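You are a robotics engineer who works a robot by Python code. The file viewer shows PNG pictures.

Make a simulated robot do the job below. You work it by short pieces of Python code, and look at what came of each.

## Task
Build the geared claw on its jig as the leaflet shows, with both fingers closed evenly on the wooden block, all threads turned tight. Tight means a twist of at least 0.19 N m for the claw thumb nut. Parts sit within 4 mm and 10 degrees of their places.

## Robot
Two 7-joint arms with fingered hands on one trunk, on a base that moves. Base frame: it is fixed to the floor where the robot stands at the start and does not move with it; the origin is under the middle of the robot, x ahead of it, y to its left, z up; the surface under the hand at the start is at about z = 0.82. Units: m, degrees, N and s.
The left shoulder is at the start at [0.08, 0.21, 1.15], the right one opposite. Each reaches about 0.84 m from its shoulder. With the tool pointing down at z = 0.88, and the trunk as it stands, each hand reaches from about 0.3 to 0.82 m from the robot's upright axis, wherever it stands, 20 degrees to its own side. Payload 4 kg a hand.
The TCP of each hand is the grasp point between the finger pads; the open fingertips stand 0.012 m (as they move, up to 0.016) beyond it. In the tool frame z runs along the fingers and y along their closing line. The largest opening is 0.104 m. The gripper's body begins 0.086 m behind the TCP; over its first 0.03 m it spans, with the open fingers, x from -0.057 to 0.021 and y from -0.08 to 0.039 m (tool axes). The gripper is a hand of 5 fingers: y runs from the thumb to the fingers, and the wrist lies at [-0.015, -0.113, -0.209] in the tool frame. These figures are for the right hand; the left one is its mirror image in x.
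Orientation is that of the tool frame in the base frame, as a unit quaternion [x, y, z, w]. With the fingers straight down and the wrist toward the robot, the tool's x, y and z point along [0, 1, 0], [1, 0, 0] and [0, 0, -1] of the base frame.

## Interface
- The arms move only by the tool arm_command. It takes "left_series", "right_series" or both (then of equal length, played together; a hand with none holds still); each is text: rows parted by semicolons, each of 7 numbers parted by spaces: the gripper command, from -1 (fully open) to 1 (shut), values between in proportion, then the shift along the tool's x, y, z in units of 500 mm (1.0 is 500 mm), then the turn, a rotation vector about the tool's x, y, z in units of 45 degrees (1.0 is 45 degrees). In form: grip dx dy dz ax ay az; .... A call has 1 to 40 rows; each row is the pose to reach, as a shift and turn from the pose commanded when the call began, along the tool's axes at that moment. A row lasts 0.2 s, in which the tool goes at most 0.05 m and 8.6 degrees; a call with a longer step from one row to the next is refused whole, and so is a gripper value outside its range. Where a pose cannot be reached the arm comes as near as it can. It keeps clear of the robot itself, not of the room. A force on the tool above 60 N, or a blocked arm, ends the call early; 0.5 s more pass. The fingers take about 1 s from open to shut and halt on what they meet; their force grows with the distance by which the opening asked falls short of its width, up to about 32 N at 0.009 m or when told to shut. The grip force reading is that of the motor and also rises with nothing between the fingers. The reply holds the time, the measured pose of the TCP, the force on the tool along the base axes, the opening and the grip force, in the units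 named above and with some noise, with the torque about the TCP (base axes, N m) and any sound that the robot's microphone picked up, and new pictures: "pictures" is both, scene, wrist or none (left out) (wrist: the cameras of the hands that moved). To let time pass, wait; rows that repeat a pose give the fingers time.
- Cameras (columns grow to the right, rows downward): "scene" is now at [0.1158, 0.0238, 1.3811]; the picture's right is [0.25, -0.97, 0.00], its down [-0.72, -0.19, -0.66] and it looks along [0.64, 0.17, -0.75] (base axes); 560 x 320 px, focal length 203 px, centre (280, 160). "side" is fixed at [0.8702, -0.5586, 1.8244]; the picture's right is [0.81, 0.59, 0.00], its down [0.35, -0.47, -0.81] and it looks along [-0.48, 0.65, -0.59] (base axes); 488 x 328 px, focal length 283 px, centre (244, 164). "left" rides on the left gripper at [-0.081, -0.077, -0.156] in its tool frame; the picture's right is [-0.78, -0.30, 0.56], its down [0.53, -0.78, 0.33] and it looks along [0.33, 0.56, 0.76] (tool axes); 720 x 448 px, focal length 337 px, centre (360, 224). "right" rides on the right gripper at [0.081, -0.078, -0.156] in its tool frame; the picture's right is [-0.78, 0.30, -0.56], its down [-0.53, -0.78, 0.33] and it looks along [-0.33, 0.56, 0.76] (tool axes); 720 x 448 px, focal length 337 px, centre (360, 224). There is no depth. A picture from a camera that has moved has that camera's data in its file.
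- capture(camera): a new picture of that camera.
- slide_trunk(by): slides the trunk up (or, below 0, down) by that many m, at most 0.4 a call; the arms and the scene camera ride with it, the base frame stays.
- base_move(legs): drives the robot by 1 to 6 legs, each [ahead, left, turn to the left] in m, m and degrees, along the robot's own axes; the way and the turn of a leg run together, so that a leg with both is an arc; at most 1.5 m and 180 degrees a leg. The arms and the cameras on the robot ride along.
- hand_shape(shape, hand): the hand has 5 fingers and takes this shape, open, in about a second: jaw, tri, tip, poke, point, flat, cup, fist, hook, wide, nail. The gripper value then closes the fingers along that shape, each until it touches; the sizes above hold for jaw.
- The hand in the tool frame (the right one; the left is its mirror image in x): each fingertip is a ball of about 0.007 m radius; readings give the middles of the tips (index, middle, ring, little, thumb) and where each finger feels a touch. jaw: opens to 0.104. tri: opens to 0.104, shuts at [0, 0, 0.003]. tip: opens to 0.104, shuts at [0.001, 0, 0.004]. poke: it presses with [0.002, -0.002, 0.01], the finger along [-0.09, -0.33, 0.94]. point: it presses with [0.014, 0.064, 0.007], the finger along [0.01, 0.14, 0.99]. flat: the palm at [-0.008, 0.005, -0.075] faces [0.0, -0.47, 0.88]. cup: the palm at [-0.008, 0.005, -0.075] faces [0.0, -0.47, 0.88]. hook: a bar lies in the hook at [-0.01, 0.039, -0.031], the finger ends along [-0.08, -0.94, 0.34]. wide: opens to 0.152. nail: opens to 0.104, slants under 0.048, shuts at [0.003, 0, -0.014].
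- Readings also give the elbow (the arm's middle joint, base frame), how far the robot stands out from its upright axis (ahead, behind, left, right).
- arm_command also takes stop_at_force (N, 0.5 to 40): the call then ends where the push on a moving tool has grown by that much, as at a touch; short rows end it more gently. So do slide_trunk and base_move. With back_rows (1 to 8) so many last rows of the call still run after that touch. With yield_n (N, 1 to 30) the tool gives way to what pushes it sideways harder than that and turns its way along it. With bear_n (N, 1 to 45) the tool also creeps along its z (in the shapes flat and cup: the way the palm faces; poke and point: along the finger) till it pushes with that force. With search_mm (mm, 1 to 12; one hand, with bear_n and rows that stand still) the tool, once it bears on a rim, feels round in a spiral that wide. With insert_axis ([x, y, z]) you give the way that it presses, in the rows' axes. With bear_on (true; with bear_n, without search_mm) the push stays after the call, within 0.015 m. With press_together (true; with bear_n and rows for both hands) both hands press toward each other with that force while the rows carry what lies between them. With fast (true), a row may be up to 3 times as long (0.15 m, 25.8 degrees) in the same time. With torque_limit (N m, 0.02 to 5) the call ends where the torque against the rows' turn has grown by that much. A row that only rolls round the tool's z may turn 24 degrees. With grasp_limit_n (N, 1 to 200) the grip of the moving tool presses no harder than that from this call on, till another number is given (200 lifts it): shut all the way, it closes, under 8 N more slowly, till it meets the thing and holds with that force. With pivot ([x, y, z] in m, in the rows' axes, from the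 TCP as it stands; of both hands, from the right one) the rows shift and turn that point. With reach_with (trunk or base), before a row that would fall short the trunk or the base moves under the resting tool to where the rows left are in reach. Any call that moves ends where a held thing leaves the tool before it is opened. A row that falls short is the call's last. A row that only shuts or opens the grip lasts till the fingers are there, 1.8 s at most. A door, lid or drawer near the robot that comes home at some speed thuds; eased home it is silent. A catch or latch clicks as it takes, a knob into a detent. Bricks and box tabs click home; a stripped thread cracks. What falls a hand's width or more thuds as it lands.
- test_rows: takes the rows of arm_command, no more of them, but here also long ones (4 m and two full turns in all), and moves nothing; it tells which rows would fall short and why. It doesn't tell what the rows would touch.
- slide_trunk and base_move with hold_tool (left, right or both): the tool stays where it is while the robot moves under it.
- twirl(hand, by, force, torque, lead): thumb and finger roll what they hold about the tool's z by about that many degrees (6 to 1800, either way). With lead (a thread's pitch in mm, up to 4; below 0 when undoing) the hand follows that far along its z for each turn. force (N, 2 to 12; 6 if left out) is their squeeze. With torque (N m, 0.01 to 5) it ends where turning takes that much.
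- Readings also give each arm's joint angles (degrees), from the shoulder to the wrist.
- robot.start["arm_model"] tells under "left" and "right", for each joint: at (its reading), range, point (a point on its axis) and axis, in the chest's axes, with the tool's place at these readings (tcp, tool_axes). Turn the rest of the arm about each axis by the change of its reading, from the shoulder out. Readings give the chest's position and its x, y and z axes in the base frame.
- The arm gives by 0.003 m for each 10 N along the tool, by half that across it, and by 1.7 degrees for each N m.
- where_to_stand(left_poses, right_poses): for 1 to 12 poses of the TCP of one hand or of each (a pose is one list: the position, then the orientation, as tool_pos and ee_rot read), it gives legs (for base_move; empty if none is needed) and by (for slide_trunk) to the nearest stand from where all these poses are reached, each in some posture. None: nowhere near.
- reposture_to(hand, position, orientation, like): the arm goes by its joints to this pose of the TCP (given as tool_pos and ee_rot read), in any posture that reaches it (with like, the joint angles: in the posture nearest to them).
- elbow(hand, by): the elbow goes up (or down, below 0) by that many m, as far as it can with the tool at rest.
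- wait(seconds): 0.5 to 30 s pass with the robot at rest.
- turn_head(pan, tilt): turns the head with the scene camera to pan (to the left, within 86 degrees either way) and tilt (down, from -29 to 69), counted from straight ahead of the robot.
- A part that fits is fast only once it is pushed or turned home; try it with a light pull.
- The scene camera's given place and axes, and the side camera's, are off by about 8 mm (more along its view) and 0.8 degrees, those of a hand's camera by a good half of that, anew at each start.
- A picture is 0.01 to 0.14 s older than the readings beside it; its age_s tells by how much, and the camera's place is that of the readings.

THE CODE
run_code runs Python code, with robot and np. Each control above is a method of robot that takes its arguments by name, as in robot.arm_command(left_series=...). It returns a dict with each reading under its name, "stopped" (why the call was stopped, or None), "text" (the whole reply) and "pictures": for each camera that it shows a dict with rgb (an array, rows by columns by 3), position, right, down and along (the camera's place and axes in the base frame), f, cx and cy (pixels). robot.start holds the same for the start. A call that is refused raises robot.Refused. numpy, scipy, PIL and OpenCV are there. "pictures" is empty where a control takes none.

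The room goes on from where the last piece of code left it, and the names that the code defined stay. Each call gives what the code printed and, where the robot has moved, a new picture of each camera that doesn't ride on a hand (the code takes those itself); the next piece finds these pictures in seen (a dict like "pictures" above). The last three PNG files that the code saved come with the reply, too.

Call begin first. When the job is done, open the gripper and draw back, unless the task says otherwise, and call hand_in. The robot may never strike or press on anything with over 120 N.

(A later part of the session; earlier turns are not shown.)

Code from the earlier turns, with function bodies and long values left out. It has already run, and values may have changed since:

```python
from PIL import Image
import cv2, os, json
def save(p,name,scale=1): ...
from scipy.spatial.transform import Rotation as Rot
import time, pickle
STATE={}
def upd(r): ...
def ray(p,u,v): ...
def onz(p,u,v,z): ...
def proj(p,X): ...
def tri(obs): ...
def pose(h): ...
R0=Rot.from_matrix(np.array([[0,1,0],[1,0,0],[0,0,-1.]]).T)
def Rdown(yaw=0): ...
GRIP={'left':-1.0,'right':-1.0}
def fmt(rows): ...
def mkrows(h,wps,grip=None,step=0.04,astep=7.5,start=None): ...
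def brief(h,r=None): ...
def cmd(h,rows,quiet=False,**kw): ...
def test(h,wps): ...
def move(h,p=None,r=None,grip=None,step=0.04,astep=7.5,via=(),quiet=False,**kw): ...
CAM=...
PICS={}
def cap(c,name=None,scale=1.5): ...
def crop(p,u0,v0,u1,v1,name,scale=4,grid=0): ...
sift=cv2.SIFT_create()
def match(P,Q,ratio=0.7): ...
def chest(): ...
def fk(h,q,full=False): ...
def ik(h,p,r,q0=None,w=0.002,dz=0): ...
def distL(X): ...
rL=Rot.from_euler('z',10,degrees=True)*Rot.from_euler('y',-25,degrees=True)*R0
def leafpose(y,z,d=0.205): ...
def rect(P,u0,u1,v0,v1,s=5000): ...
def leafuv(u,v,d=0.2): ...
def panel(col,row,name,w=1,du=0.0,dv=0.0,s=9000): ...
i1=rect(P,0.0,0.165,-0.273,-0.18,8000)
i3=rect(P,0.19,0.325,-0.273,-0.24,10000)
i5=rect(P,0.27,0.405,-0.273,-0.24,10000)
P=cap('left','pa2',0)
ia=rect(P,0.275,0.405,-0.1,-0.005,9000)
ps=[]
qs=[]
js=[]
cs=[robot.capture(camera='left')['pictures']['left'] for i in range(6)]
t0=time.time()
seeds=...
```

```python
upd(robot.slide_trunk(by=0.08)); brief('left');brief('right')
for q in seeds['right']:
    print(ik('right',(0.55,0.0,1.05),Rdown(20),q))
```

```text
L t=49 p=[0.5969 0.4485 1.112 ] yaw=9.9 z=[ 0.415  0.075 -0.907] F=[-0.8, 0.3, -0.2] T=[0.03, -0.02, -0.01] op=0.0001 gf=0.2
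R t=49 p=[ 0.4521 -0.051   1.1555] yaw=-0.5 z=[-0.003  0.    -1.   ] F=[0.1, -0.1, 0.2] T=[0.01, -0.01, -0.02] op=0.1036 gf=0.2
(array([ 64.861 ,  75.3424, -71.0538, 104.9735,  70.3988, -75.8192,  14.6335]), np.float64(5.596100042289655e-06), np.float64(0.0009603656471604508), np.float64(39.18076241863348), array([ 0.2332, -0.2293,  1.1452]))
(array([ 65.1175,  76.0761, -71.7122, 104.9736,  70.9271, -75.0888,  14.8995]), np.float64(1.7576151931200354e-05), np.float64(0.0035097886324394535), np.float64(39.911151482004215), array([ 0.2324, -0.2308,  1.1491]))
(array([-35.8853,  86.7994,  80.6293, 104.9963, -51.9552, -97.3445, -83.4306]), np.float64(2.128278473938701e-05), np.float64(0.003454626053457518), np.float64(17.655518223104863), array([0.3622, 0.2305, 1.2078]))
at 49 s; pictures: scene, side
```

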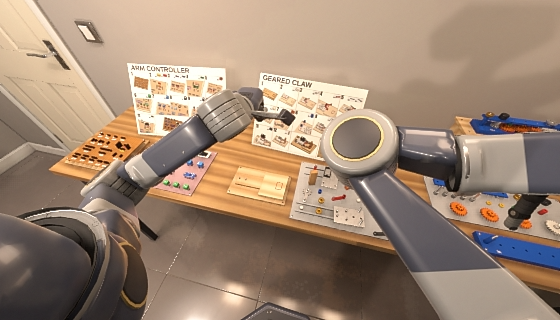

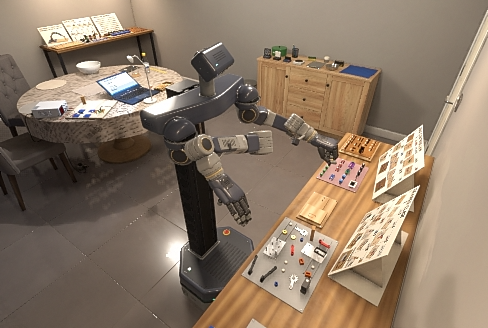

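```python
r=upd(robot.reposture_to(hand='right',position=[0.52,0.0,1.12],orientation=list(Rdown(20).as_quat()),like=[60,70,-66,105,68,-80,12]))
brief('right',r);print(STATE['right_joint angles'],STATE['right_elbow'])
r=upd(robot.base_move(legs=[[0.035,0.12,0]])); print(r['stopped'],STATE['robot x, y, heading']);brief('left');brief('right')
```

```text
R t=54 p=[ 0.5214 -0.0004  1.1193] yaw=20.0 z=[-0.001 -0.002 -1.   ] F=[-0.6, -0.4, 0.8] T=[0.01, -0.01, 0.0] op=0.1036 gf=0.1
[63.6, 78.7, -57.0, 108.6, 76.3, -89.5, 17.0] [0.2409, -0.2274, 1.1605]
None [0.0874, 0.377, -0.7]
L t=56 p=[0.6316 0.5697 1.1121] yaw=9.7 z=[ 0.414  0.076 -0.907] F=[0.1, 0.2, -0.3] T=[0.03, 0.03, -0.02] op=0.0001 gf=0.1
R t=56 p=[0.5528 0.1211 1.1196] yaw=19.7 z=[ 0.    -0.003 -1.   ] F=[0.4, -0.5, -0.5] T=[-0.02, -0.01, 0.04] op=0.1036 gf=0.1
at 56 s; pictures: scene, side
```

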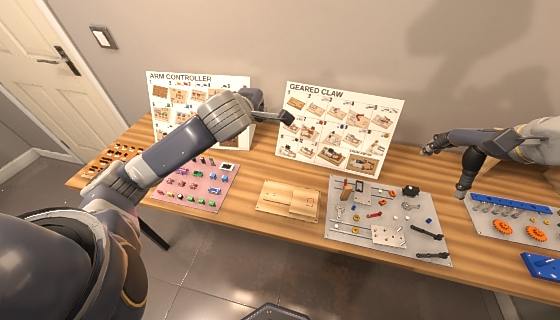

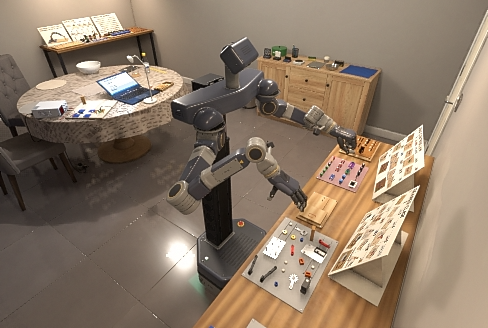

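```python
lib2=r'''
CMD={}
def sync(h): CMD[h]=pose(h)
def cmd(h,rows,quiet=False,**kw):
    p0,r0=CMD[h]
    r=upd(robot.arm_command(**{h+'_series':fmt(rows)},**kw))
    GRIP[h]=rows[-1][0]
    last=np.array(rows[-1])
    CMD[h]=(p0+r0.apply(last[1:4]*0.5),r0*Rot.from_rotvec(np.radians(last[4:7]*45)))
    p,q=pose(h)
    if r.get('stopped') or 'bear_n' in kw or 'yield_n' in kw or np.linalg.norm(p-CMD[h][0])>0.012:
        r['resync']=True; sync(h)
    if not quiet or r.get('stopped'): brief(h,r)
    return r
def move(h,p=None,r=None,grip=None,step=0.04,astep=7.5,via=(),quiet=False,hold=0,**kw):
    rows=mkrows(h,list(via)+[(p,r)],grip,step,astep,start=CMD[h])
    rows+= [rows[-1]]*hold
    assert len(rows)<=40,len(rows)
    return cmd(h,rows,quiet,**kw)
def test(h,wps):
    rows=mkrows(h,wps,step=0.1,astep=20,start=CMD[h])
    r=robot.test_rows(**{h+'_series':fmt(rows)}); return r['text']
def cap(c,name=None,scale=0):
    r=robot.capture(camera=c); p=dict(r['pictures'][c])
    for k in('position','right','down','along'): p[k]=np.array(p[k],float)
    if c in CAM:
        p['tp'],p['tr']=pose(c); p['cp'],p['cr']=CMD[c]; p['q']=list(STATE[c+'_joint angles']); p['chest']=chest()
        p['shape']=STATE[c+'_shape'];p['op']=STATE[c+'_opening'];p['tips']=np.array(STATE[c+'_fingertips'])
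    p['cam']=c;p['name']=name
    if name:
        PICS[name]=p
        if scale: save(p,name+'.png',scale)
    return p
def extra(r):
    keys=set(k for k in r.keys())
    std=('clock','left_','right_','trunk travel','robot x','stands out','chest','head pan')
    print('\n'.join(l for l in r['text'].split('\n') if not l.startswith(std)))
'''
exec(lib2)
sync('left');sync('right')
r=upd(robot.hand_shape(shape='nail',hand='right'));print(STATE['right_fingertips'],STATE['right_opening'])
move('left',(0.55,0.68,1.08),Rdown(-20))
move('right',(0.66,0.02,0.94),Rdown(0),grip=-0.0,hold=1)
print(STATE['right_fingertips'],STATE['right_opening'])
P=cap('right','r0',2)
```

```text
[[0.0008, 0.0575, 0.0026], [-0.009, -0.0041, -0.0465], [-0.0244, -0.0084, -0.0507], [-0.0373, -0.0102, -0.0562], [-0.0003, -0.0592, 0.0026]] 0.1031
L t=59 p=[0.5521 0.6804 1.0772] yaw=-20.0 z=[ 0.004  0.001 -1.   ] F=[0.0, -1.0, -0.5] T=[0.02, 0.0, -0.01] op=0.0001 gf=0.2
R t=61 p=[0.661  0.0216 0.9409] yaw=0.1 z=[ 0.  0. -1.] F=[0.0, -0.4, 0.5] T=[0.01, -0.01, 0.0] op=0.0521 gf=0.0
[[0.0005, 0.0332, -0.0107], [-0.009, -0.0045, -0.0468], [-0.0243, -0.0078, -0.055], [-0.037, -0.0075, -0.0618], [-0.0006, -0.0346, -0.0111]] 0.0521
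at 61 s; pictures: scene, side, r0.png
```

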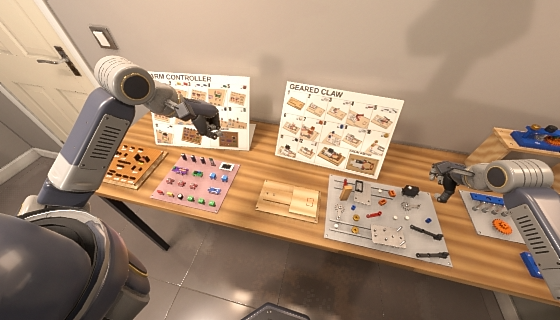

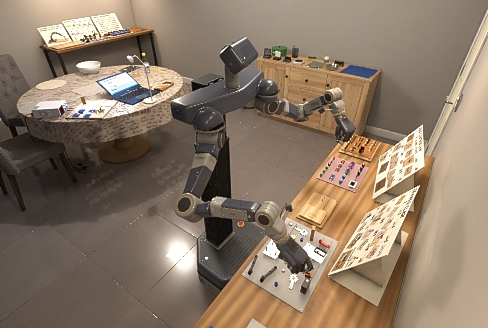

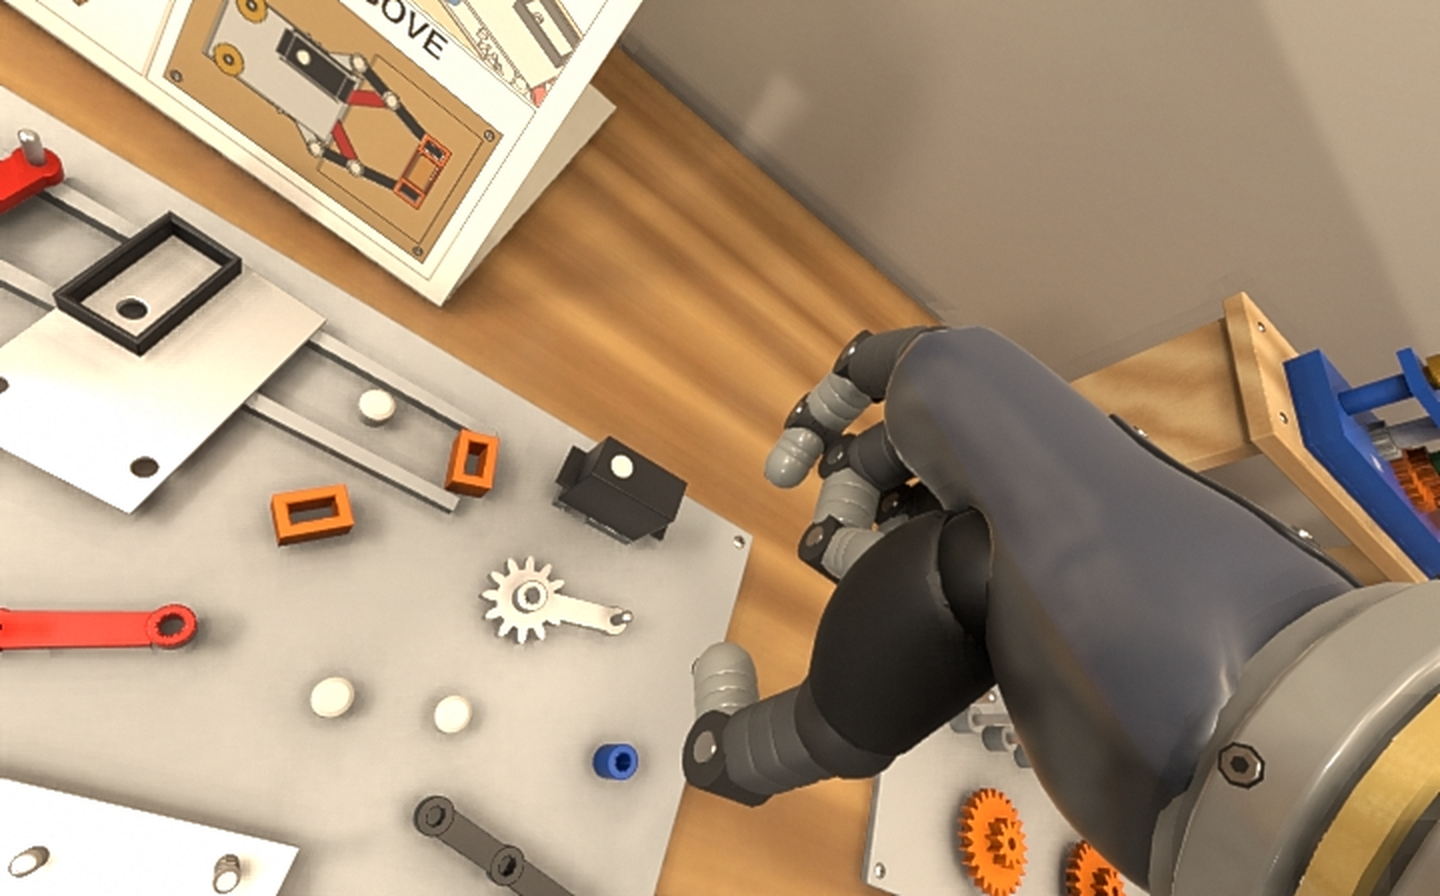

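```python
views=[((0.60,-0.02,0.90),0),((0.56,-0.06,0.90),-25),((0.56,0.06,0.91),0),((0.58,0.14,0.92),-10),((0.68,0.12,0.93),10),((0.70,0.20,0.94),30),((0.60,0.22,0.93),15),((0.60,0.33,0.92),10),((0.60,0.42,0.90),10),((0.60,0.48,0.90),40),((0.64,0.42,0.92),70),((0.58,0.40,0.96),-15)]
for i,(p,yaw) in enumerate(views):
    r=move('right',p,Rdown(yaw),hold=1,quiet=True)
    P=cap('right','r%d'%(i+1))
    print(i+1,P['tp']-P['cp'],np.degrees((P['tr']*P['cr'].inv()).as_rotvec()),P['q'],P['chest'][0],r.get('resync'))
def sheet(names,fn,cols=2,sc=1.0):
    ims=[cv2.resize(PICS[n]['rgb'],None,fx=sc,fy=sc,interpolation=cv2.INTER_CUBIC).copy() for n in names]
    for im,n in zip(ims,names): cv2.putText(im,n,(im.shape[1]-70,20),0,0.6,(0,255,0),2)
    while len(ims)%cols: ims.append(ims[0]*0)
    Image.fromarray(np.vstack([np.hstack(ims[i:i+cols]) for i in range(0,len(ims),cols)])).save(fn)
sheet(['r1','r2','r3','r4'],'q1.png');sheet(['r5','r6','r7','r8'],'q2.png');sheet(['r9','r10','r11','r12'],'q3.png')
```

```text
1 [0.0022 0.0006 0.002 ] [ 0.    -0.     0.081] [77.2, 53.9, -77.8, 89.9, 49.9, -62.8, 5.3] [0.0875 0.3732 1.2297] None
2 [0.0004 0.0016 0.0024] [ 0.2198 -0.1318  0.2501] [84.5, 48.3, -78.5, 98.2, 31.7, -71.0, 29.0] [0.0865 0.3746 1.2295] None
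3 [ 0.0019 -0.0001  0.001 ] [-0.3242  0.1621 -0.    ] [79.9, 48.7, -84.3, 106.8, 38.8, -70.2, 19.1] [0.0864 0.3754 1.2283] None
4 [-0.0019  0.0008  0.0015] [ 0.     -0.      0.1834] [60.9, 46.1, -81.2, 109.1, 22.9, -82.7, 43.7] [0.0869 0.3738 1.2304] None
5 [ 0.0032 -0.0012  0.0057] [0.0454 0.4108 0.2274] [49.9, 60.0, -71.5, 82.2, 48.6, -66.0, 14.0] [0.0882 0.3741 1.2294] None
6 [0.0021 0.0003 0.0031] [-0.1719 -0.2977 -0.0015] [38.9, 63.9, -70.1, 74.6, 60.5, -63.1, -2.7] [0.0883 0.3753 1.2268] None
7 [0.0001 0.0009 0.0025] [-0.0697 -0.0909 -0.1372] [50.0, 52.7, -79.1, 103.6, 36.8, -74.0, 28.9] [0.0882 0.3756 1.2311] None
8 [-0.0001  0.0027 -0.0003] [-0.0737 -0.0878 -0.0219] [26.7, 52.7, -77.7, 97.5, 24.7, -80.2, 50.1] [0.0876 0.3744 1.2304] None
9 [ 0.0004  0.0013 -0.0002] [-0.0878  0.0736  0.1395] [8.4, 54.2, -75.3, 85.8, 21.1, -79.9, 59.0] [0.0877 0.3744 1.2299] None
10 [0.0014 0.0013 0.0004] [0.0969 0.2078 0.0493] [5.5, 58.7, -75.1, 77.5, 39.2, -62.6, 28.8] [0.0885 0.3764 1.2301] None
11 [0.0024 0.0009 0.0016] [0.0199 0.1129 0.3028] [12.9, 64.7, -71.2, 64.7, 75.9, -61.2, -28.2] [0.0885 0.3753 1.2304] None
12 [ 0.0005  0.     -0.0004] [ 0.2305 -0.1121  0.0463] [2.7, 61.3, -72.1, 90.3, 21.6, -104.2, 82.9] [0.0876 0.3762 1.2274] None
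at 78 s; pictures: scene, side, q1.png, q2.png, q3.png
```

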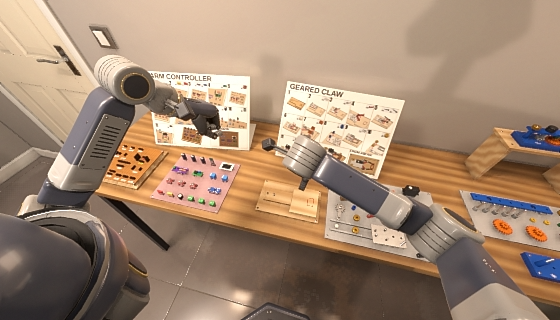

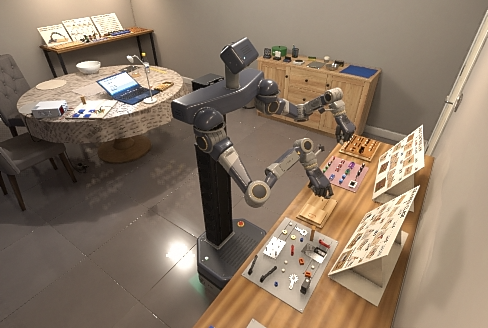

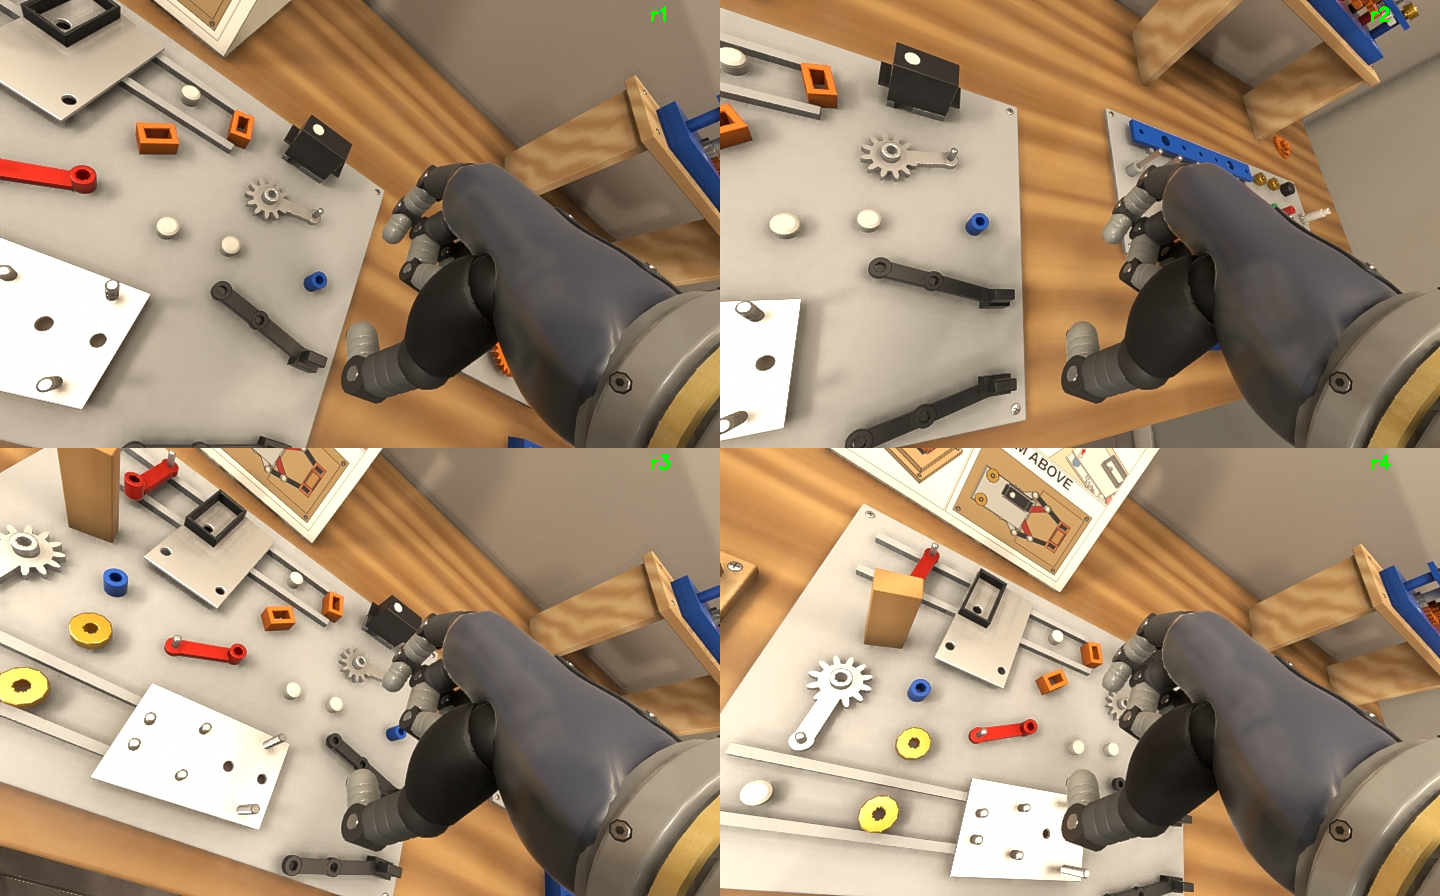

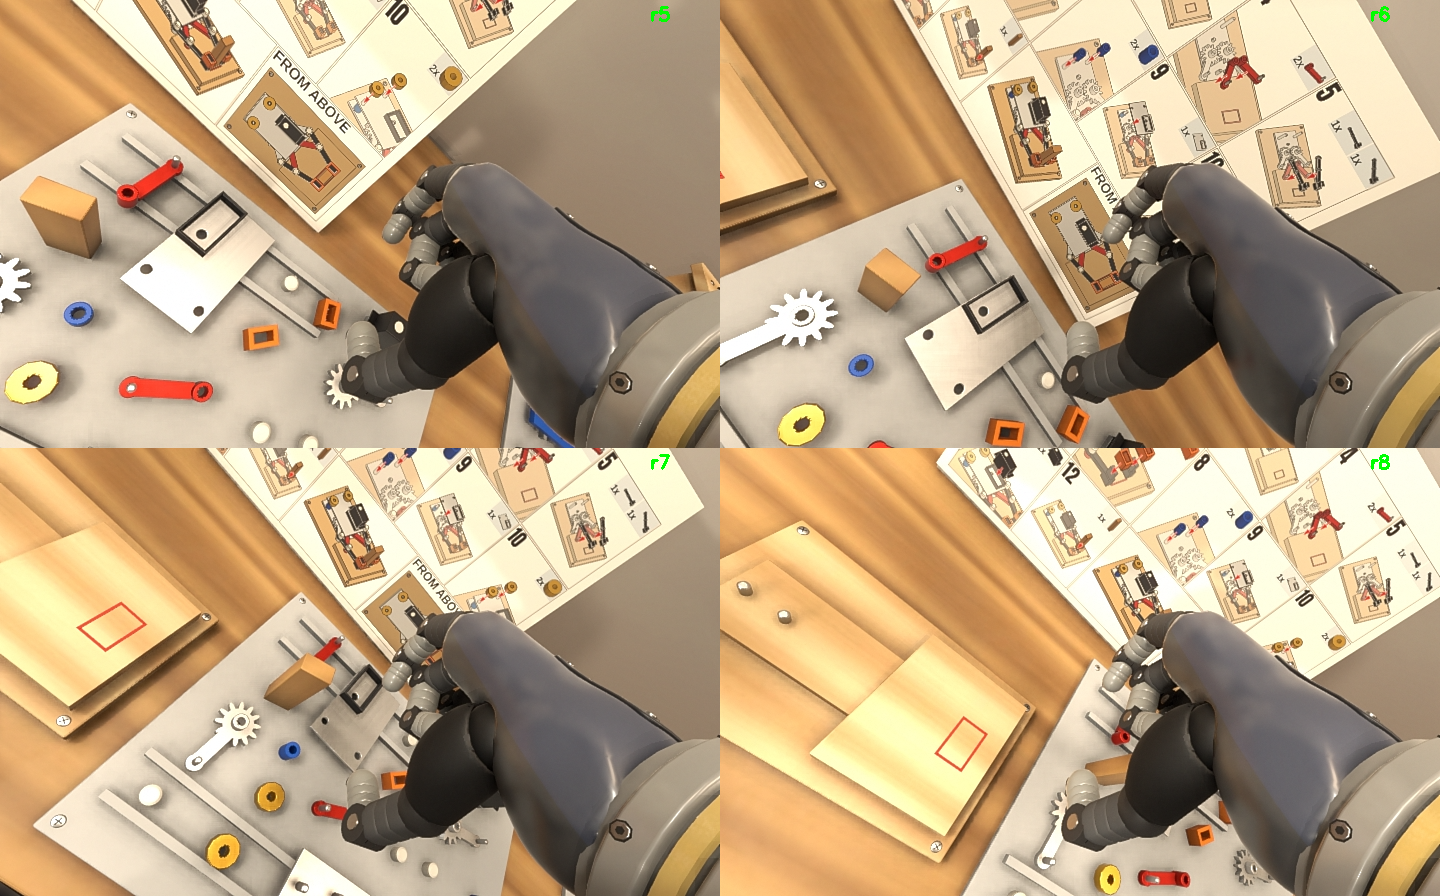

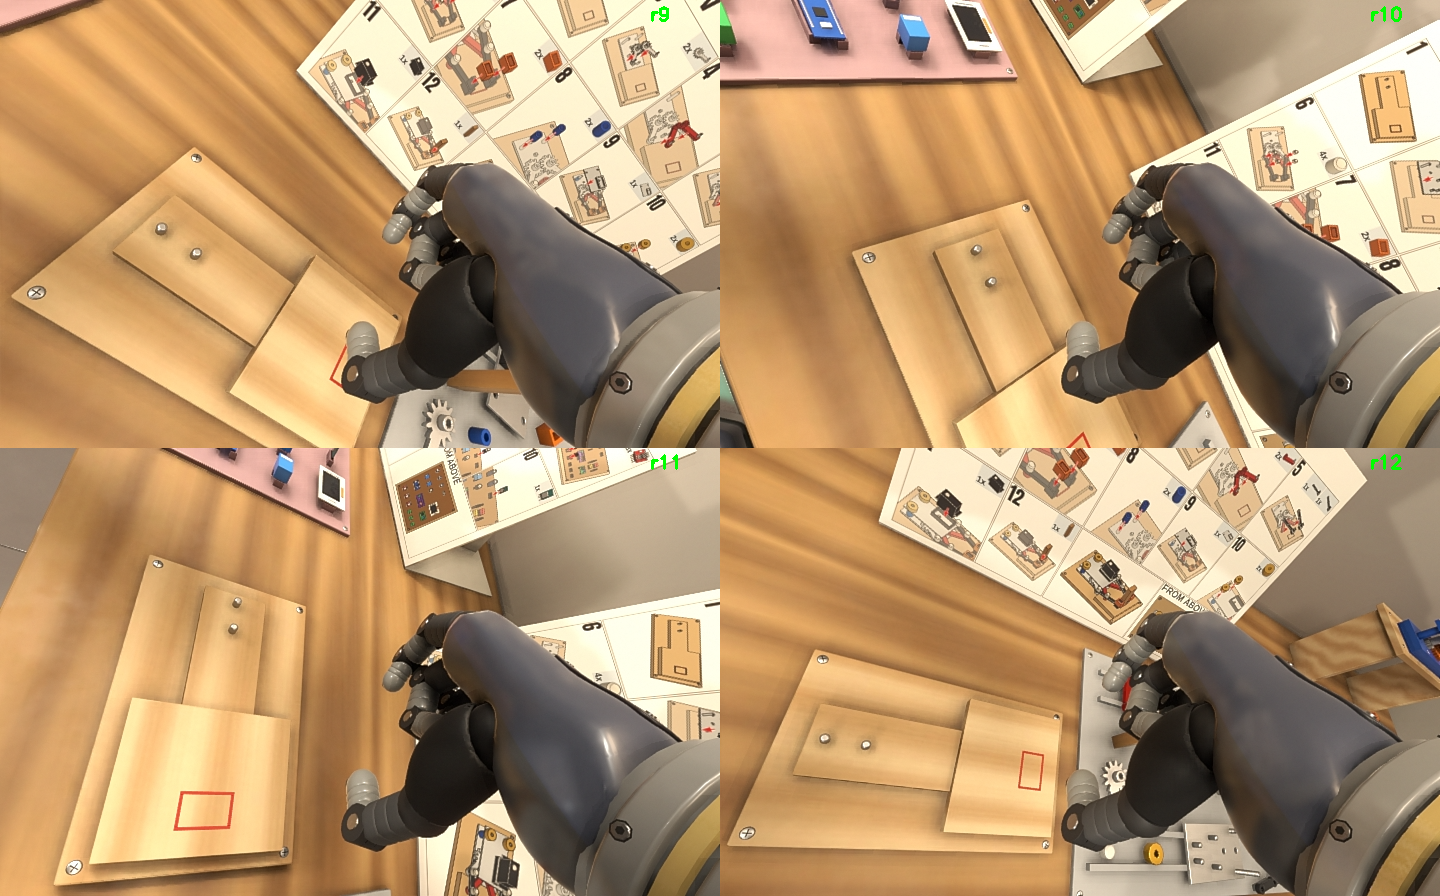

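```python
move('right',(0.52,-0.08,1.0),Rdown(0),via=[((0.58,0.35,1.0),None)],quiet=True)
def Rt(yaw,pitch=0,roll=0): return Rot.from_euler('z',yaw,degrees=True)*Rot.from_euler('y',-pitch,degrees=True)*Rot.from_euler('x',roll,degrees=True)*R0
views=[((0.62,0.62,0.90),Rt(-20)),((0.60,0.58,0.90),Rt(-60)),((0.64,0.55,0.92),Rt(10)),((0.62,0.45,0.91),Rt(-10,-15)),((0.62,0.40,0.92),Rt(-40,0)),((0.66,0.36,0.93),Rt(0,10)),((0.60,0.30,0.93),Rt(-20,0)),((0.66,0.26,0.94),Rt(-45,0))]
for i,(p,r_) in enumerate(views):
    r=move('left',p,r_,hold=1,quiet=True)
    P=cap('left','l%d'%(i+1))
    print(i+1,P['tp']-P['cp'],np.degrees((P['tr']*P['cr'].inv()).as_rotvec()),P['q'],P['chest'][0],r.get('resync'))
move('left',(0.55,0.72,1.05),Rdown(-20),via=[((0.6,0.3,1.02),None)])
sheet(['l1','l2','l3','l4'],'q1.png');sheet(['l5','l6','l7','l8'],'q2.png')
```

```text
1 [ 0.0013 -0.0023 -0.0051] [-0.      0.      0.2094] [62.6, 46.5, -73.9, 93.6, 46.2, -66.9, -0.5] [0.0884 0.374  1.2287] None
2 [ 0.0009 -0.0008 -0.0011] [ 0.17   -0.1917 -0.3438] [57.2, 53.3, -72.9, 84.2, 75.8, -72.3, -43.9] [0.0886 0.3739 1.2287] None
3 [ 0.0008 -0.0013  0.0008] [-0.3965 -0.116  -0.0219] [41.1, 47.5, -70.1, 96.1, 19.3, -83.6, 47.5] [0.0886 0.3737 1.2286] None
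4 [ 0.0005 -0.001  -0.0014] [ 0.0485 -0.0677 -0.1598] [23.6, 54.8, -66.1, 83.2, 37.6, -87.3, 35.5] [0.0881 0.3735 1.2299] None
5 [0.0012 0.0016 0.0008] [ 0.4153  0.1936 -0.0977] [28.7, 52.0, -69.5, 89.2, 44.6, -69.1, 8.4] [0.0874 0.3729 1.2278] None
6 [0.0001 0.0007 0.0001] [ 0.0736 -0.1395  0.0878] [9.5, 49.8, -66.5, 85.1, 5.3, -80.4, 60.0] [0.0874 0.3726 1.2282] None
7 [-0.0028  0.0004  0.0024] [ 0.1973 -0.2817 -0.0441] [5.2, 52.7, -65.5, 86.9, 22.3, -81.3, 45.2] [0.0876 0.3736 1.2291] None
8 [ 0.0006 -0.0023 -0.0008] [-0.1241 -0.2995 -0.0776] [-0.6, 61.9, -60.0, 64.4, 45.0, -64.2, 9.6] [0.0876 0.3735 1.2291] None
L t=99 p=[0.5504 0.7199 1.0472] yaw=-20.0 z=[ 0.     0.003 -1.   ] F=[-0.2, -0.4, 1.0] T=[0.04, -0.02, 0.0] op=0.0001 gf=0.1
at 99 s; pictures: scene, side, q1.png, q2.png
```

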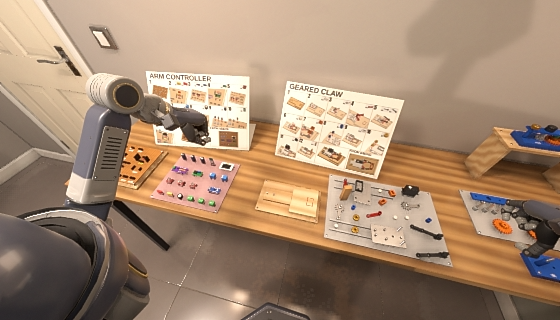

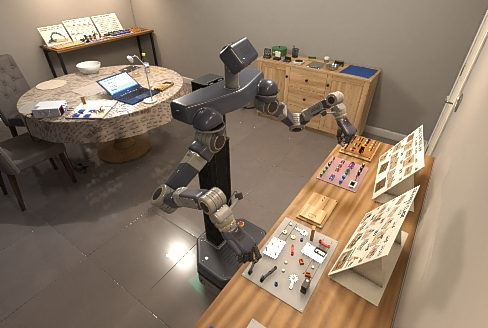

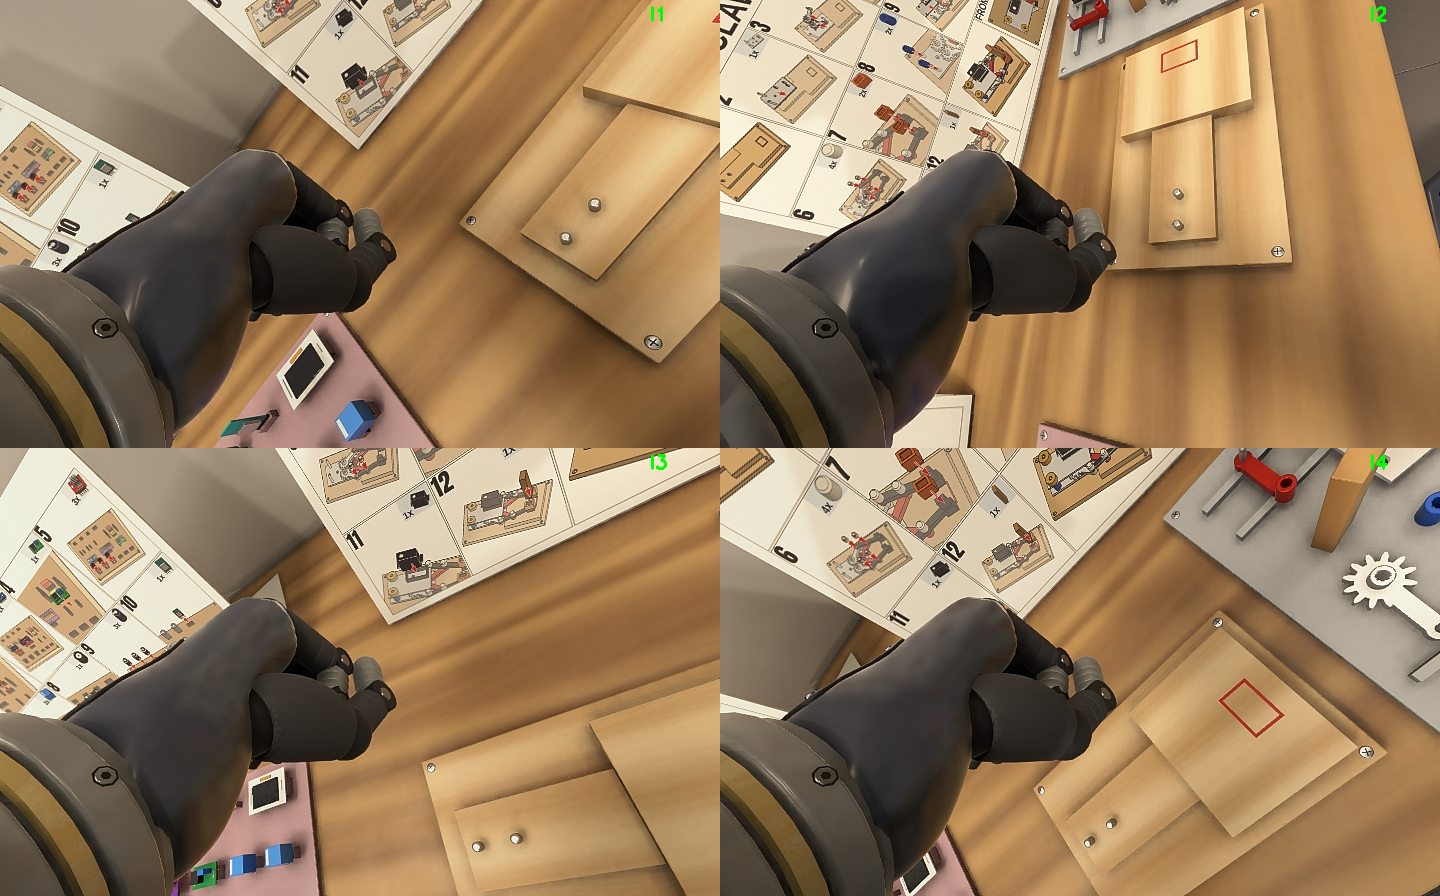

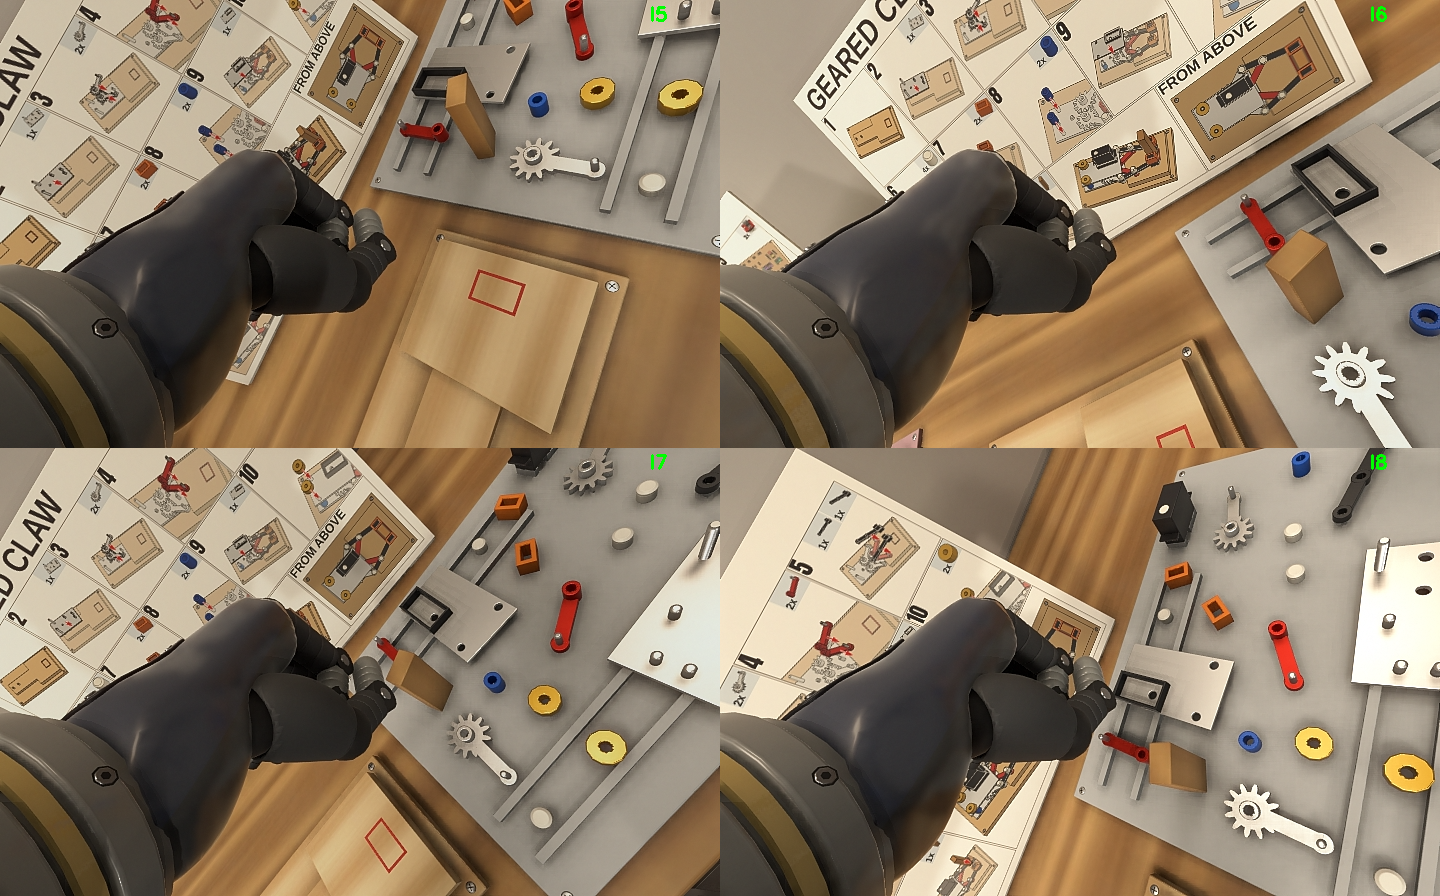

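```python
OBS={
'r0':dict(TFR=(369.5,271),C2=(166,348),C3=(226,357),C4=(188,202)),
'r1':dict(TFR=(377,191),C2=(167,226),C3=(230,244),C4=(190,94)),
'r2':dict(TFR=(290,111),TNR=(295,409),C2=(64,224),C3=(149,219),C4=(14,58)),
'r3':dict(C2=(293,241),C3=(335,255),C4=(296,130)),
'r4':dict(TFL=(150,66),JFR=(15,119),C1=(36,344),C2=(357,298),C3=(392,300),C4=(337,188)),
'r5':dict(TFL=(131,114),C2=(262,432),C4=(291,283)),
'r6':dict(TFL=(239,188),JFR=(100,184),C4=(327,380)),
'r7':dict(TFL=(301,152),TNL=(58,373),JFR=(207,169),JNR=(63,273),C1=(150,346)),
'r8':dict(JFL=(83,82),JNR=(217,398),JFR=(307,259),P1=(24,139),P2=(64,168)),
'r9':dict(JFL=(196,158),JNL=(37,292),P1=(161,228),P2=(196,253)),
'r10':dict(JFL=(306,208),JNL=(149,257),P1=(256,249),P2=(271,282),TFL=(487,414)),
'r11':dict(JNL=(158,116),JFL=(300,162),JNR=(74,419),JFR=(285,405),P1=(237,153),P2=(233,180)),
'r12':dict(JFL=(103,211),JNL=(28,385),JFR=(337,268),JNR=(325,397),P1=(104,290),P2=(146,297),TFL=(370,207)),
'l1':dict(JFL=(471,220),JNL=(653,342),P1=(566,238),P2=(595,204)),
'l2':dict(JNL=(557,251),JNR=(536,13),P1=(457,224),P2=(458,192)),
'l3':dict(JFL=(431,320),P1=(477,398),P2=(516,390)),
'l4':dict(JFR=(498,174),JNR=(647,303),JFL=(321,342),TFL=(455,67),P1=(370,394),P2=(392,375)),
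'l5':dict(JFR=(440,238),JNR=(612,286),TFL=(378,180),C1=(652,181),C4=(465,18)),
'l6':dict(JFR=(467,352),TFL=(465,233)),
'l7':dict(JFR=(371,319),JNR=(470,439),C1=(541,369),C2=(623,88),C3=(647,41),C4=(479,95)),
'l8':dict(TFL=(362,343),TFR=(462,26),C2=(576,124),C3=(574,83),C4=(444,166),C1=(666,434))}
# continuous pixel coordinates: pixel i covers [i,i+1)
from scipy.sparse import lil_matrix
def orth(M):
    U,_,Vt=np.linalg.svd(M);return U@Vt
HE0={'left':(np.array([-0.081,-0.077,-0.156]),Rot.from_matrix(orth(np.array([[-0.7767,-0.2962,0.556],[0.5346,-0.7768,0.333],[0.3333,0.5557,0.7617]]).T))),
     'right':(np.array([0.081,-0.078,-0.156]),Rot.from_matrix(orth(np.array([[-0.7767,0.2962,-0.556],[-0.5346,-0.7768,0.333],[-0.3333,0.5557,0.7617]]).T)))}
for n in('r1','r5','l2'):
    P=PICS[n];print(P['tr'].inv().apply(P['position']-P['tp']),P['f'])
def setcam(P,c,Rm):
    P['position']=np.array(c);P['right'],P['down'],P['along']=Rm.T.copy()
for n in OBS:
    PICS[n].setdefault('rep',(PICS[n]['position'].copy(),np.array([PICS[n]['right'],PICS[n]['down'],PICS[n]['along']]).T))
def handmask(P):
    m=np.ones((448,720),np.uint8)
    if P['cam']=='right': poly=[(378,150),(500,155),(720,285),(720,448),(535,448),(490,350),(440,400),(335,410),(335,310),(378,240)]
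    elif P.get('shape')=='fist': poly=[(0,255),(60,255),(235,142),(290,148),(400,205),(402,265),(365,322),(262,325),(235,390),(180,448),(0,448)]
    else: poly=[(720-x,y) for x,y in[(378,150),(500,155),(720,285),(720,448),(535,448),(490,350),(440,400),(335,410),(335,310),(378,240)]]
    cv2.fillPoly(m,[np.array(poly,np.int32)],0);return m
def feats(P):
    if 'kp' not in P:
        g=cv2.resize(cv2.cvtColor(P['rgb'],cv2.COLOR_RGB2GRAY),None,fx=2,fy=2,interpolation=cv2.INTER_CUBIC)
        k,d=sift.detectAndCompute(g,cv2.resize(handmask(P),None,fx=2,fy=2,interpolation=cv2.INTER_NEAREST))
        P['kp']=np.array([x.pt for x in k])/2+0.125;P['de']=d
    return P['kp'],P['de']
def BA(names,tracks,he=None,freeK=True,verbose=1,X0=None):
    """tracks: list of list of (name,u,v,sigma)"""
    ni={n:i for i,n in enumerate(names)}
    oi=np.array([ni[o[0]] for t in tracks for o in t]);op=np.array([j for j,t in enumerate(tracks) for o in t]);uv=np.array([o[1:3] for t in tracks for o in t]);sg=np.array([o[3] for t in tracks for o in t])
    X=np.array([tri([(PICS[o[0]],o[1],o[2]) for o in t])[0] for t in tracks]) if X0 is None else X0
    C0=np.array([PICS[n]['position'] for n in names]);Q0=Rot.from_matrix([orth(np.array([PICS[n]['right'],PICS[n]['down'],PICS[n]['along']]).T) for n in names])
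    side=np.array([PICS[n]['cam']=='right' for n in names]).astype(int)
    TP=np.array([PICS[n]['tp'] for n in names]);TR=Rot.concatenate([PICS[n]['tr'] for n in names])
    CP=np.array([PICS[n]['cp'] for n in names]);CR=Rot.concatenate([PICS[n]['cr'] for n in names])
    N=len(names);G=12+12+4
    def unpack(x):
        g=x[:G];c=x[G:G+6*N].reshape(N,6);return g,C0+c[:,:3]*1e-3,Rot.from_rotvec(c[:,3:]*1e-2)*Q0,X+x[G+6*N:].reshape(-1,3)*1e-3
    def hes(g): return [(HE0[h][0]+g[6*i:6*i+3]*1e-3,HE0[h][1]*Rot.from_rotvec(g[6*i+3:6*i+6]*1e-2)) for i,h in enumerate(('left','right'))]
    def f(x):
        g,C,Q,Xs=unpack(x)
        Y=np.einsum('nji,nj->ni',Q.as_matrix()[oi],Xs[op]-C[oi]);a=Y[:,:2]/Y[:,2:]
        s=side[oi];fo=337.4+g[24+s];k1=g[26+s]*0.01
        e=(a*(fo*(1+k1*(a**2).sum(1)))[:,None]+[360,224]-uv)/sg[:,None]
        H=hes(g);hp=np.array([H[s][0] for s in side]);hr=Rot.concatenate([H[s][1] for s in side])
        tr=Q*hr.inv();tp=C-tr.apply(hp)
        e1=np.c_[(tp-TP)/0.0015,(tr*TR.inv()).as_rotvec()/np.radians(0.2)]
        off=g[12:24].reshape(2,6)[side]
        e2=np.c_[(tp-CP-off[:,:3]*1e-3)/0.0008,((tr*CR.inv()).as_rotvec()-off[:,3:]*1e-2)/np.radians(0.25)]
        return np.r_[e.ravel(),e1.ravel(),e2.ravel(),g[:24]/np.tile([5,5,5,1,1,1],4),g[24:]/(3 if freeK else 0.001)]
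    x0=np.zeros(G+6*N+3*len(X));M=len(oi)
    S=lil_matrix((2*M+12*N+G,len(x0)),dtype=int)
    for k in range(M):
        S[2*k:2*k+2,G+6*oi[k]:G+6*oi[k]+6]=1;S[2*k:2*k+2,G+6*N+3*op[k]:G+6*N+3*op[k]+3]=1;S[2*k:2*k+2,24:28]=1
    for i in range(N):
        for b in(2*M,2*M+6*N): S[b+6*i:b+6*i+6,G+6*i:G+6*i+6]=1;S[b+6*i:b+6*i+6,:24]=1
    for i in range(G): S[2*M+12*N+i,i]=1
    from scipy.optimize._numdiff import approx_derivative,group_columns
    from scipy.sparse.linalg import spsolve
    import scipy.sparse as sp
    S=S.tocsr();gr=group_columns(S);x=x0
    for it in range(12):
        e=f(x);J=approx_derivative(f,x,method='2-point',abs_step=1e-4,f0=e,sparsity=(S,gr))
        w=np.ones(len(e));en=np.repeat(np.linalg.norm(e[:2*M].reshape(-1,2),axis=1),2);w[:2*M]=1/(1+(en/(6 if it<3 else 2))**2)
        Hs=(J.T@sp.diags(w)@J+1e-6*sp.eye(len(x))).tocsc();x=x-spsolve(Hs,J.T@(w*e))
    e=f(x);g,C,Q,Xs=unpack(x)
    for i,n in enumerate(names): setcam(PICS[n],C[i],Q[i].as_matrix());PICS[n]['f']=337.4+g[24+side[i]]
    if verbose:
        print('px median',np.median(np.abs(e[:2*M]*np.repeat(sg,2))),'n',M);print('HE',g[:12]);print('cmd off',g[12:24]);print('K',g[24:])
        print('meas resid rms',(e[2*M:2*M+6*N].reshape(N,6).std(0)*[1.5,1.5,1.5,.2,.2,.2]));print('cmd resid rms',(e[2*M+6*N:2*M+12*N].reshape(N,6).std(0)*[.8,.8,.8,.25,.25,.25]))
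    return dict(zip(('left','right'),hes(g))),Xs,e[:2*M].reshape(-1,2)*sg[:,None],g
names=list(OBS)
lm=[k for k in sorted({k for o in OBS.values() for k in o}) if sum(k in o for o in OBS.values())>1]
mt=[[(n,*OBS[n][k],0.8) for n in names if k in OBS[n]] for k in lm]
HE,Xs,e,g=BA(names,mt,freeK=False)
LM=dict(zip(lm,Xs))
for k in lm: print(k,LM[k])
```

```text
[ 0.0814 -0.0784 -0.1555] 337.4
[ 0.0806 -0.0771 -0.1533] 337.4
[-0.0803 -0.0762 -0.1562] 337.4
px median 0.2695248233845433 n 94
HE [ 0.6296 -6.1434 -1.5123 -0.6883 -0.8961  0.3713  6.9903 -7.0563 -1.8738 -0.2046 -0.0192  0.7201]
cmd off [ 0.2901 -0.9717 -0.5582  0.0703 -0.1725 -0.089   1.0557  1.0359  1.5577  0.0056  0.0233  0.1514]
K [-0.  0. -0. -0.]
meas resid rms [0.6421 0.5553 1.2566 0.0734 0.0925 0.0756]
cmd resid rms [0.8437 0.744  0.6192 0.1374 0.1044 0.1025]
C1 [0.5165 0.281  0.8329]
C2 [0.5983 0.0927 0.8298]
C3 [0.6082 0.0543 0.829 ]
C4 [0.6958 0.1354 0.8298]
JFL [0.6271 0.5515 0.8285]
JFR [0.6334 0.3515 0.8275]
JNL [0.5113 0.5477 0.8282]
JNR [0.5176 0.348  0.8263]
P1 [0.5698 0.5299 0.8407]
P2 [0.5706 0.5055 0.8406]
TFL [0.7235 0.3143 0.8228]
TFR [ 0.7367 -0.0407  0.8197]
at 99 s; pictures: none, as the robot has not moved
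```

```python
def guided(P,Q,tol=2.0):
    k1,d1=feats(P);k2,d2=feats(Q)
    ms=cv2.BFMatcher().knnMatch(d1,d2,k=2);out=[]
    for m,n in ms:
        if m.distance<0.8*n.distance:
            X,e=tri([(P,*k1[m.queryIdx]),(Q,*k2[m.trainIdx])])
            if np.abs(e).max()<tol and 0.8<X[2]<1.15 and 0.45<X[0]<1.0 and (X[2]<0.9 or abs(distL(X))<0.025): out.append((m.queryIdx,m.trainIdx))
    return out
t0=time.time()
par={}
def find(a):
    while par.setdefault(a,a)!=a: a=par[a]
    return a
for i,a in enumerate(names):
    for b in names[i+1:]:
        if np.linalg.norm(PICS[a]['position']-PICS[b]['position'])<0.3:
            for q,t in guided(PICS[a],PICS[b],1.5): par[find((a,q))]=find((b,t))
T={}
for a in list(par): T.setdefault(find(a),[]).append(a)
tr_=[]
for t in T.values():
    if len(t)>=3 and len({a for a,_ in t})==len(t):
        ob=[(a,*PICS[a]['kp'][q],0.4) for a,q in t]
        X,e=tri([(PICS[o[0]],o[1],o[2]) for o in ob])
        if np.abs(e).max()<3: tr_.append(ob)
print(len(tr_),time.time()-t0,{n:sum(o[0]==n for t in tr_ for o in t) for n in names})
HE,Xs,e,g=BA(names,mt+tr_,freeK=True)
LM=dict(zip(lm,Xs))
for k in lm: print(k,LM[k])
for n in names:
    P=PICS[n];c,Rm=P['rep'];Q=np.array([P['right'],P['down'],P['along']]).T
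    print(n,P['tr'].inv().apply(P['position']-c)*1000,np.degrees(Rot.from_matrix(orth(Rm).T@Q).as_rotvec()))
```

```text
2841 155.27931761741638 {'r0': 193, 'r1': 66, 'r2': 35, 'r3': 151, 'r4': 336, 'r5': 555, 'r6': 911, 'r7': 1042, 'r8': 1175, 'r9': 1070, 'r10': 226, 'r11': 199, 'r12': 1081, 'l1': 236, 'l2': 535, 'l3': 219, 'l4': 379, 'l5': 898, 'l6': 644, 'l7': 862, 'l8': 588}
px median 0.08875728775686298 n 11495
HE [ 1.4983 -6.9405 -1.9316 -0.2347 -1.0209  0.3649  8.0953 -6.0385 -1.9768 -0.3784  0.1677  0.5439]
cmd off [ 0.1888 -1.0731 -0.5467  0.1297 -0.2182 -0.0941  1.1183  1.0986  1.5506  0.033   0.0891  0.1506]
K [-0.529  -0.7824 -0.043  -0.1191]
meas resid rms [0.4077 0.5479 0.847  0.0774 0.0684 0.0689]
cmd resid rms [1.1035 1.0363 1.2746 0.1613 0.1532 0.1255]
C1 [0.5164 0.2817 0.834 ]
C2 [0.5984 0.0929 0.831 ]
C3 [0.6081 0.0547 0.8306]
C4 [0.6955 0.1358 0.8312]
JFL [0.627  0.5519 0.8295]
JFR [0.6333 0.3523 0.8287]
JNL [0.5116 0.5482 0.8296]
JNR [0.5177 0.3488 0.8281]
P1 [0.5699 0.5304 0.8419]
P2 [0.5706 0.5061 0.8417]
TFL [0.7235 0.3147 0.824 ]
TFR [ 0.7344 -0.0388  0.8235]
r0 [ 9.4164 -6.6989 -2.6623] [-0.1461  0.0143  0.2837]
r1 [ 8.4713 -5.8169 -1.6099] [-0.1351  0.0068  0.3633]
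r2 [ 9.7159 -6.2458 -2.5682] [-0.1641  0.1121  0.2429]
r3 [ 8.8577 -7.1414 -3.3792] [-0.3758  0.0175  0.294 ]
r4 [ 8.3186 -6.676  -3.0626] [-0.3681 -0.0506  0.4196]
r5 [ 9.5082 -6.8001 -3.2389] [-0.1827  0.1408  0.3581]
r6 [ 8.6116 -6.7436 -1.8231] [-0.1063 -0.0223  0.3937]
r7 [ 8.0544 -5.9036 -2.9842] [-0.117   0.0543  0.3606]
r8 [ 8.7907 -6.0308 -2.3792] [-0.2447  0.0535  0.3587]
r9 [ 7.2773 -7.2652 -3.0358] [-0.0659 -0.0253  0.3092]
r10 [ 7.2141 -5.7292 -3.3702] [-0.1789  0.0966  0.3445]
r11 [ 8.0717 -8.5661 -2.5817] [-0.0337  0.1259  0.3884]
r12 [ 8.0655 -7.2815 -3.6003] [-0.2444  0.0445  0.3304]
l1 [ 2.5356 -6.7167 -4.7687] [-0.1225 -0.4535  0.2787]
l2 [ 0.6941 -6.7908 -3.2019] [-0.1721 -0.5127  0.1979]
l3 [ 1.2851 -7.5425 -2.9708] [-0.0494 -0.5951  0.0898]
l4 [ 0.9572 -7.9195 -2.3821] [-0.0156 -0.6032  0.0849]
l5 [ 2.1021 -5.9793 -2.6896] [-0.1199 -0.5726  0.154 ]
l6 [ 2.3061 -6.7023 -1.6988] [-0.0153 -0.643   0.1232]
l7 [ 2.2055 -6.9819 -1.4162] [-0.0604 -0.5859  0.1333]
l8 [ 3.0781 -6.2881 -1.8188] [-0.1171 -0.5213  0.2223]
at 99 s; pictures: none, as the robot has not moved
```

```python
def ortho(P,x0,x1,y0,y1,z,s=4000,grid=0.01,label=True):
    # picture: up = +x, right = -y
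    xs=x1-(np.arange(int(round((x1-x0)*s)))+0.5)/s;ys=y1-(np.arange(int(round((y1-y0)*s)))+0.5)/s
    Y,X=np.meshgrid(ys,xs)
    uv=(proj(P,np.c_[X.ravel(),Y.ravel(),np.full(X.size,z)])-0.5).reshape(*X.shape,2).astype(np.float32)
    im=cv2.remap(P['rgb'],uv[...,0],uv[...,1],cv2.INTER_CUBIC).copy()
    if grid:
        for x in np.arange(np.ceil(x0/grid)*grid,x1,grid):
            v=int((x1-x)*s);cv2.line(im,(0,v),(6,v),(0,160,0),1);cv2.putText(im,'%d'%round(x*1000),(8,v+4),0,0.38,(0,140,0),1)
            for y in np.arange(np.ceil(y0/grid)*grid,y1,grid): cv2.circle(im,(int((y1-y)*s),v),1,(0,200,0),-1)
        for y in np.arange(np.ceil(y0/grid)*grid,y1,grid):
            u=int((y1-y)*s);cv2.line(im,(u,0),(u,6),(0,160,0),1);cv2.putText(im,'%d'%round(y*1000),(u-11,18),0,0.38,(0,140,0),1)
    if label: cv2.putText(im,'%s z=%.4f'%(P['name'],z),(40,im.shape[0]-8),0,0.5,(255,0,255),1)
    return im
def out(im,n='q1.png'): Image.fromarray(im).save(n)
out(ortho(PICS['r4'],0.47,0.75,0.0,0.34,0.828),'q1.png')
out(ortho(PICS['r2'],0.47,0.75,-0.07,0.17,0.828),'q2.png')
out(ortho(PICS['r11'],0.49,0.66,0.33,0.58,0.836,5000),'q3.png')
```

```text
at 99 s; pictures: q1.png, q2.png, q3.png
```

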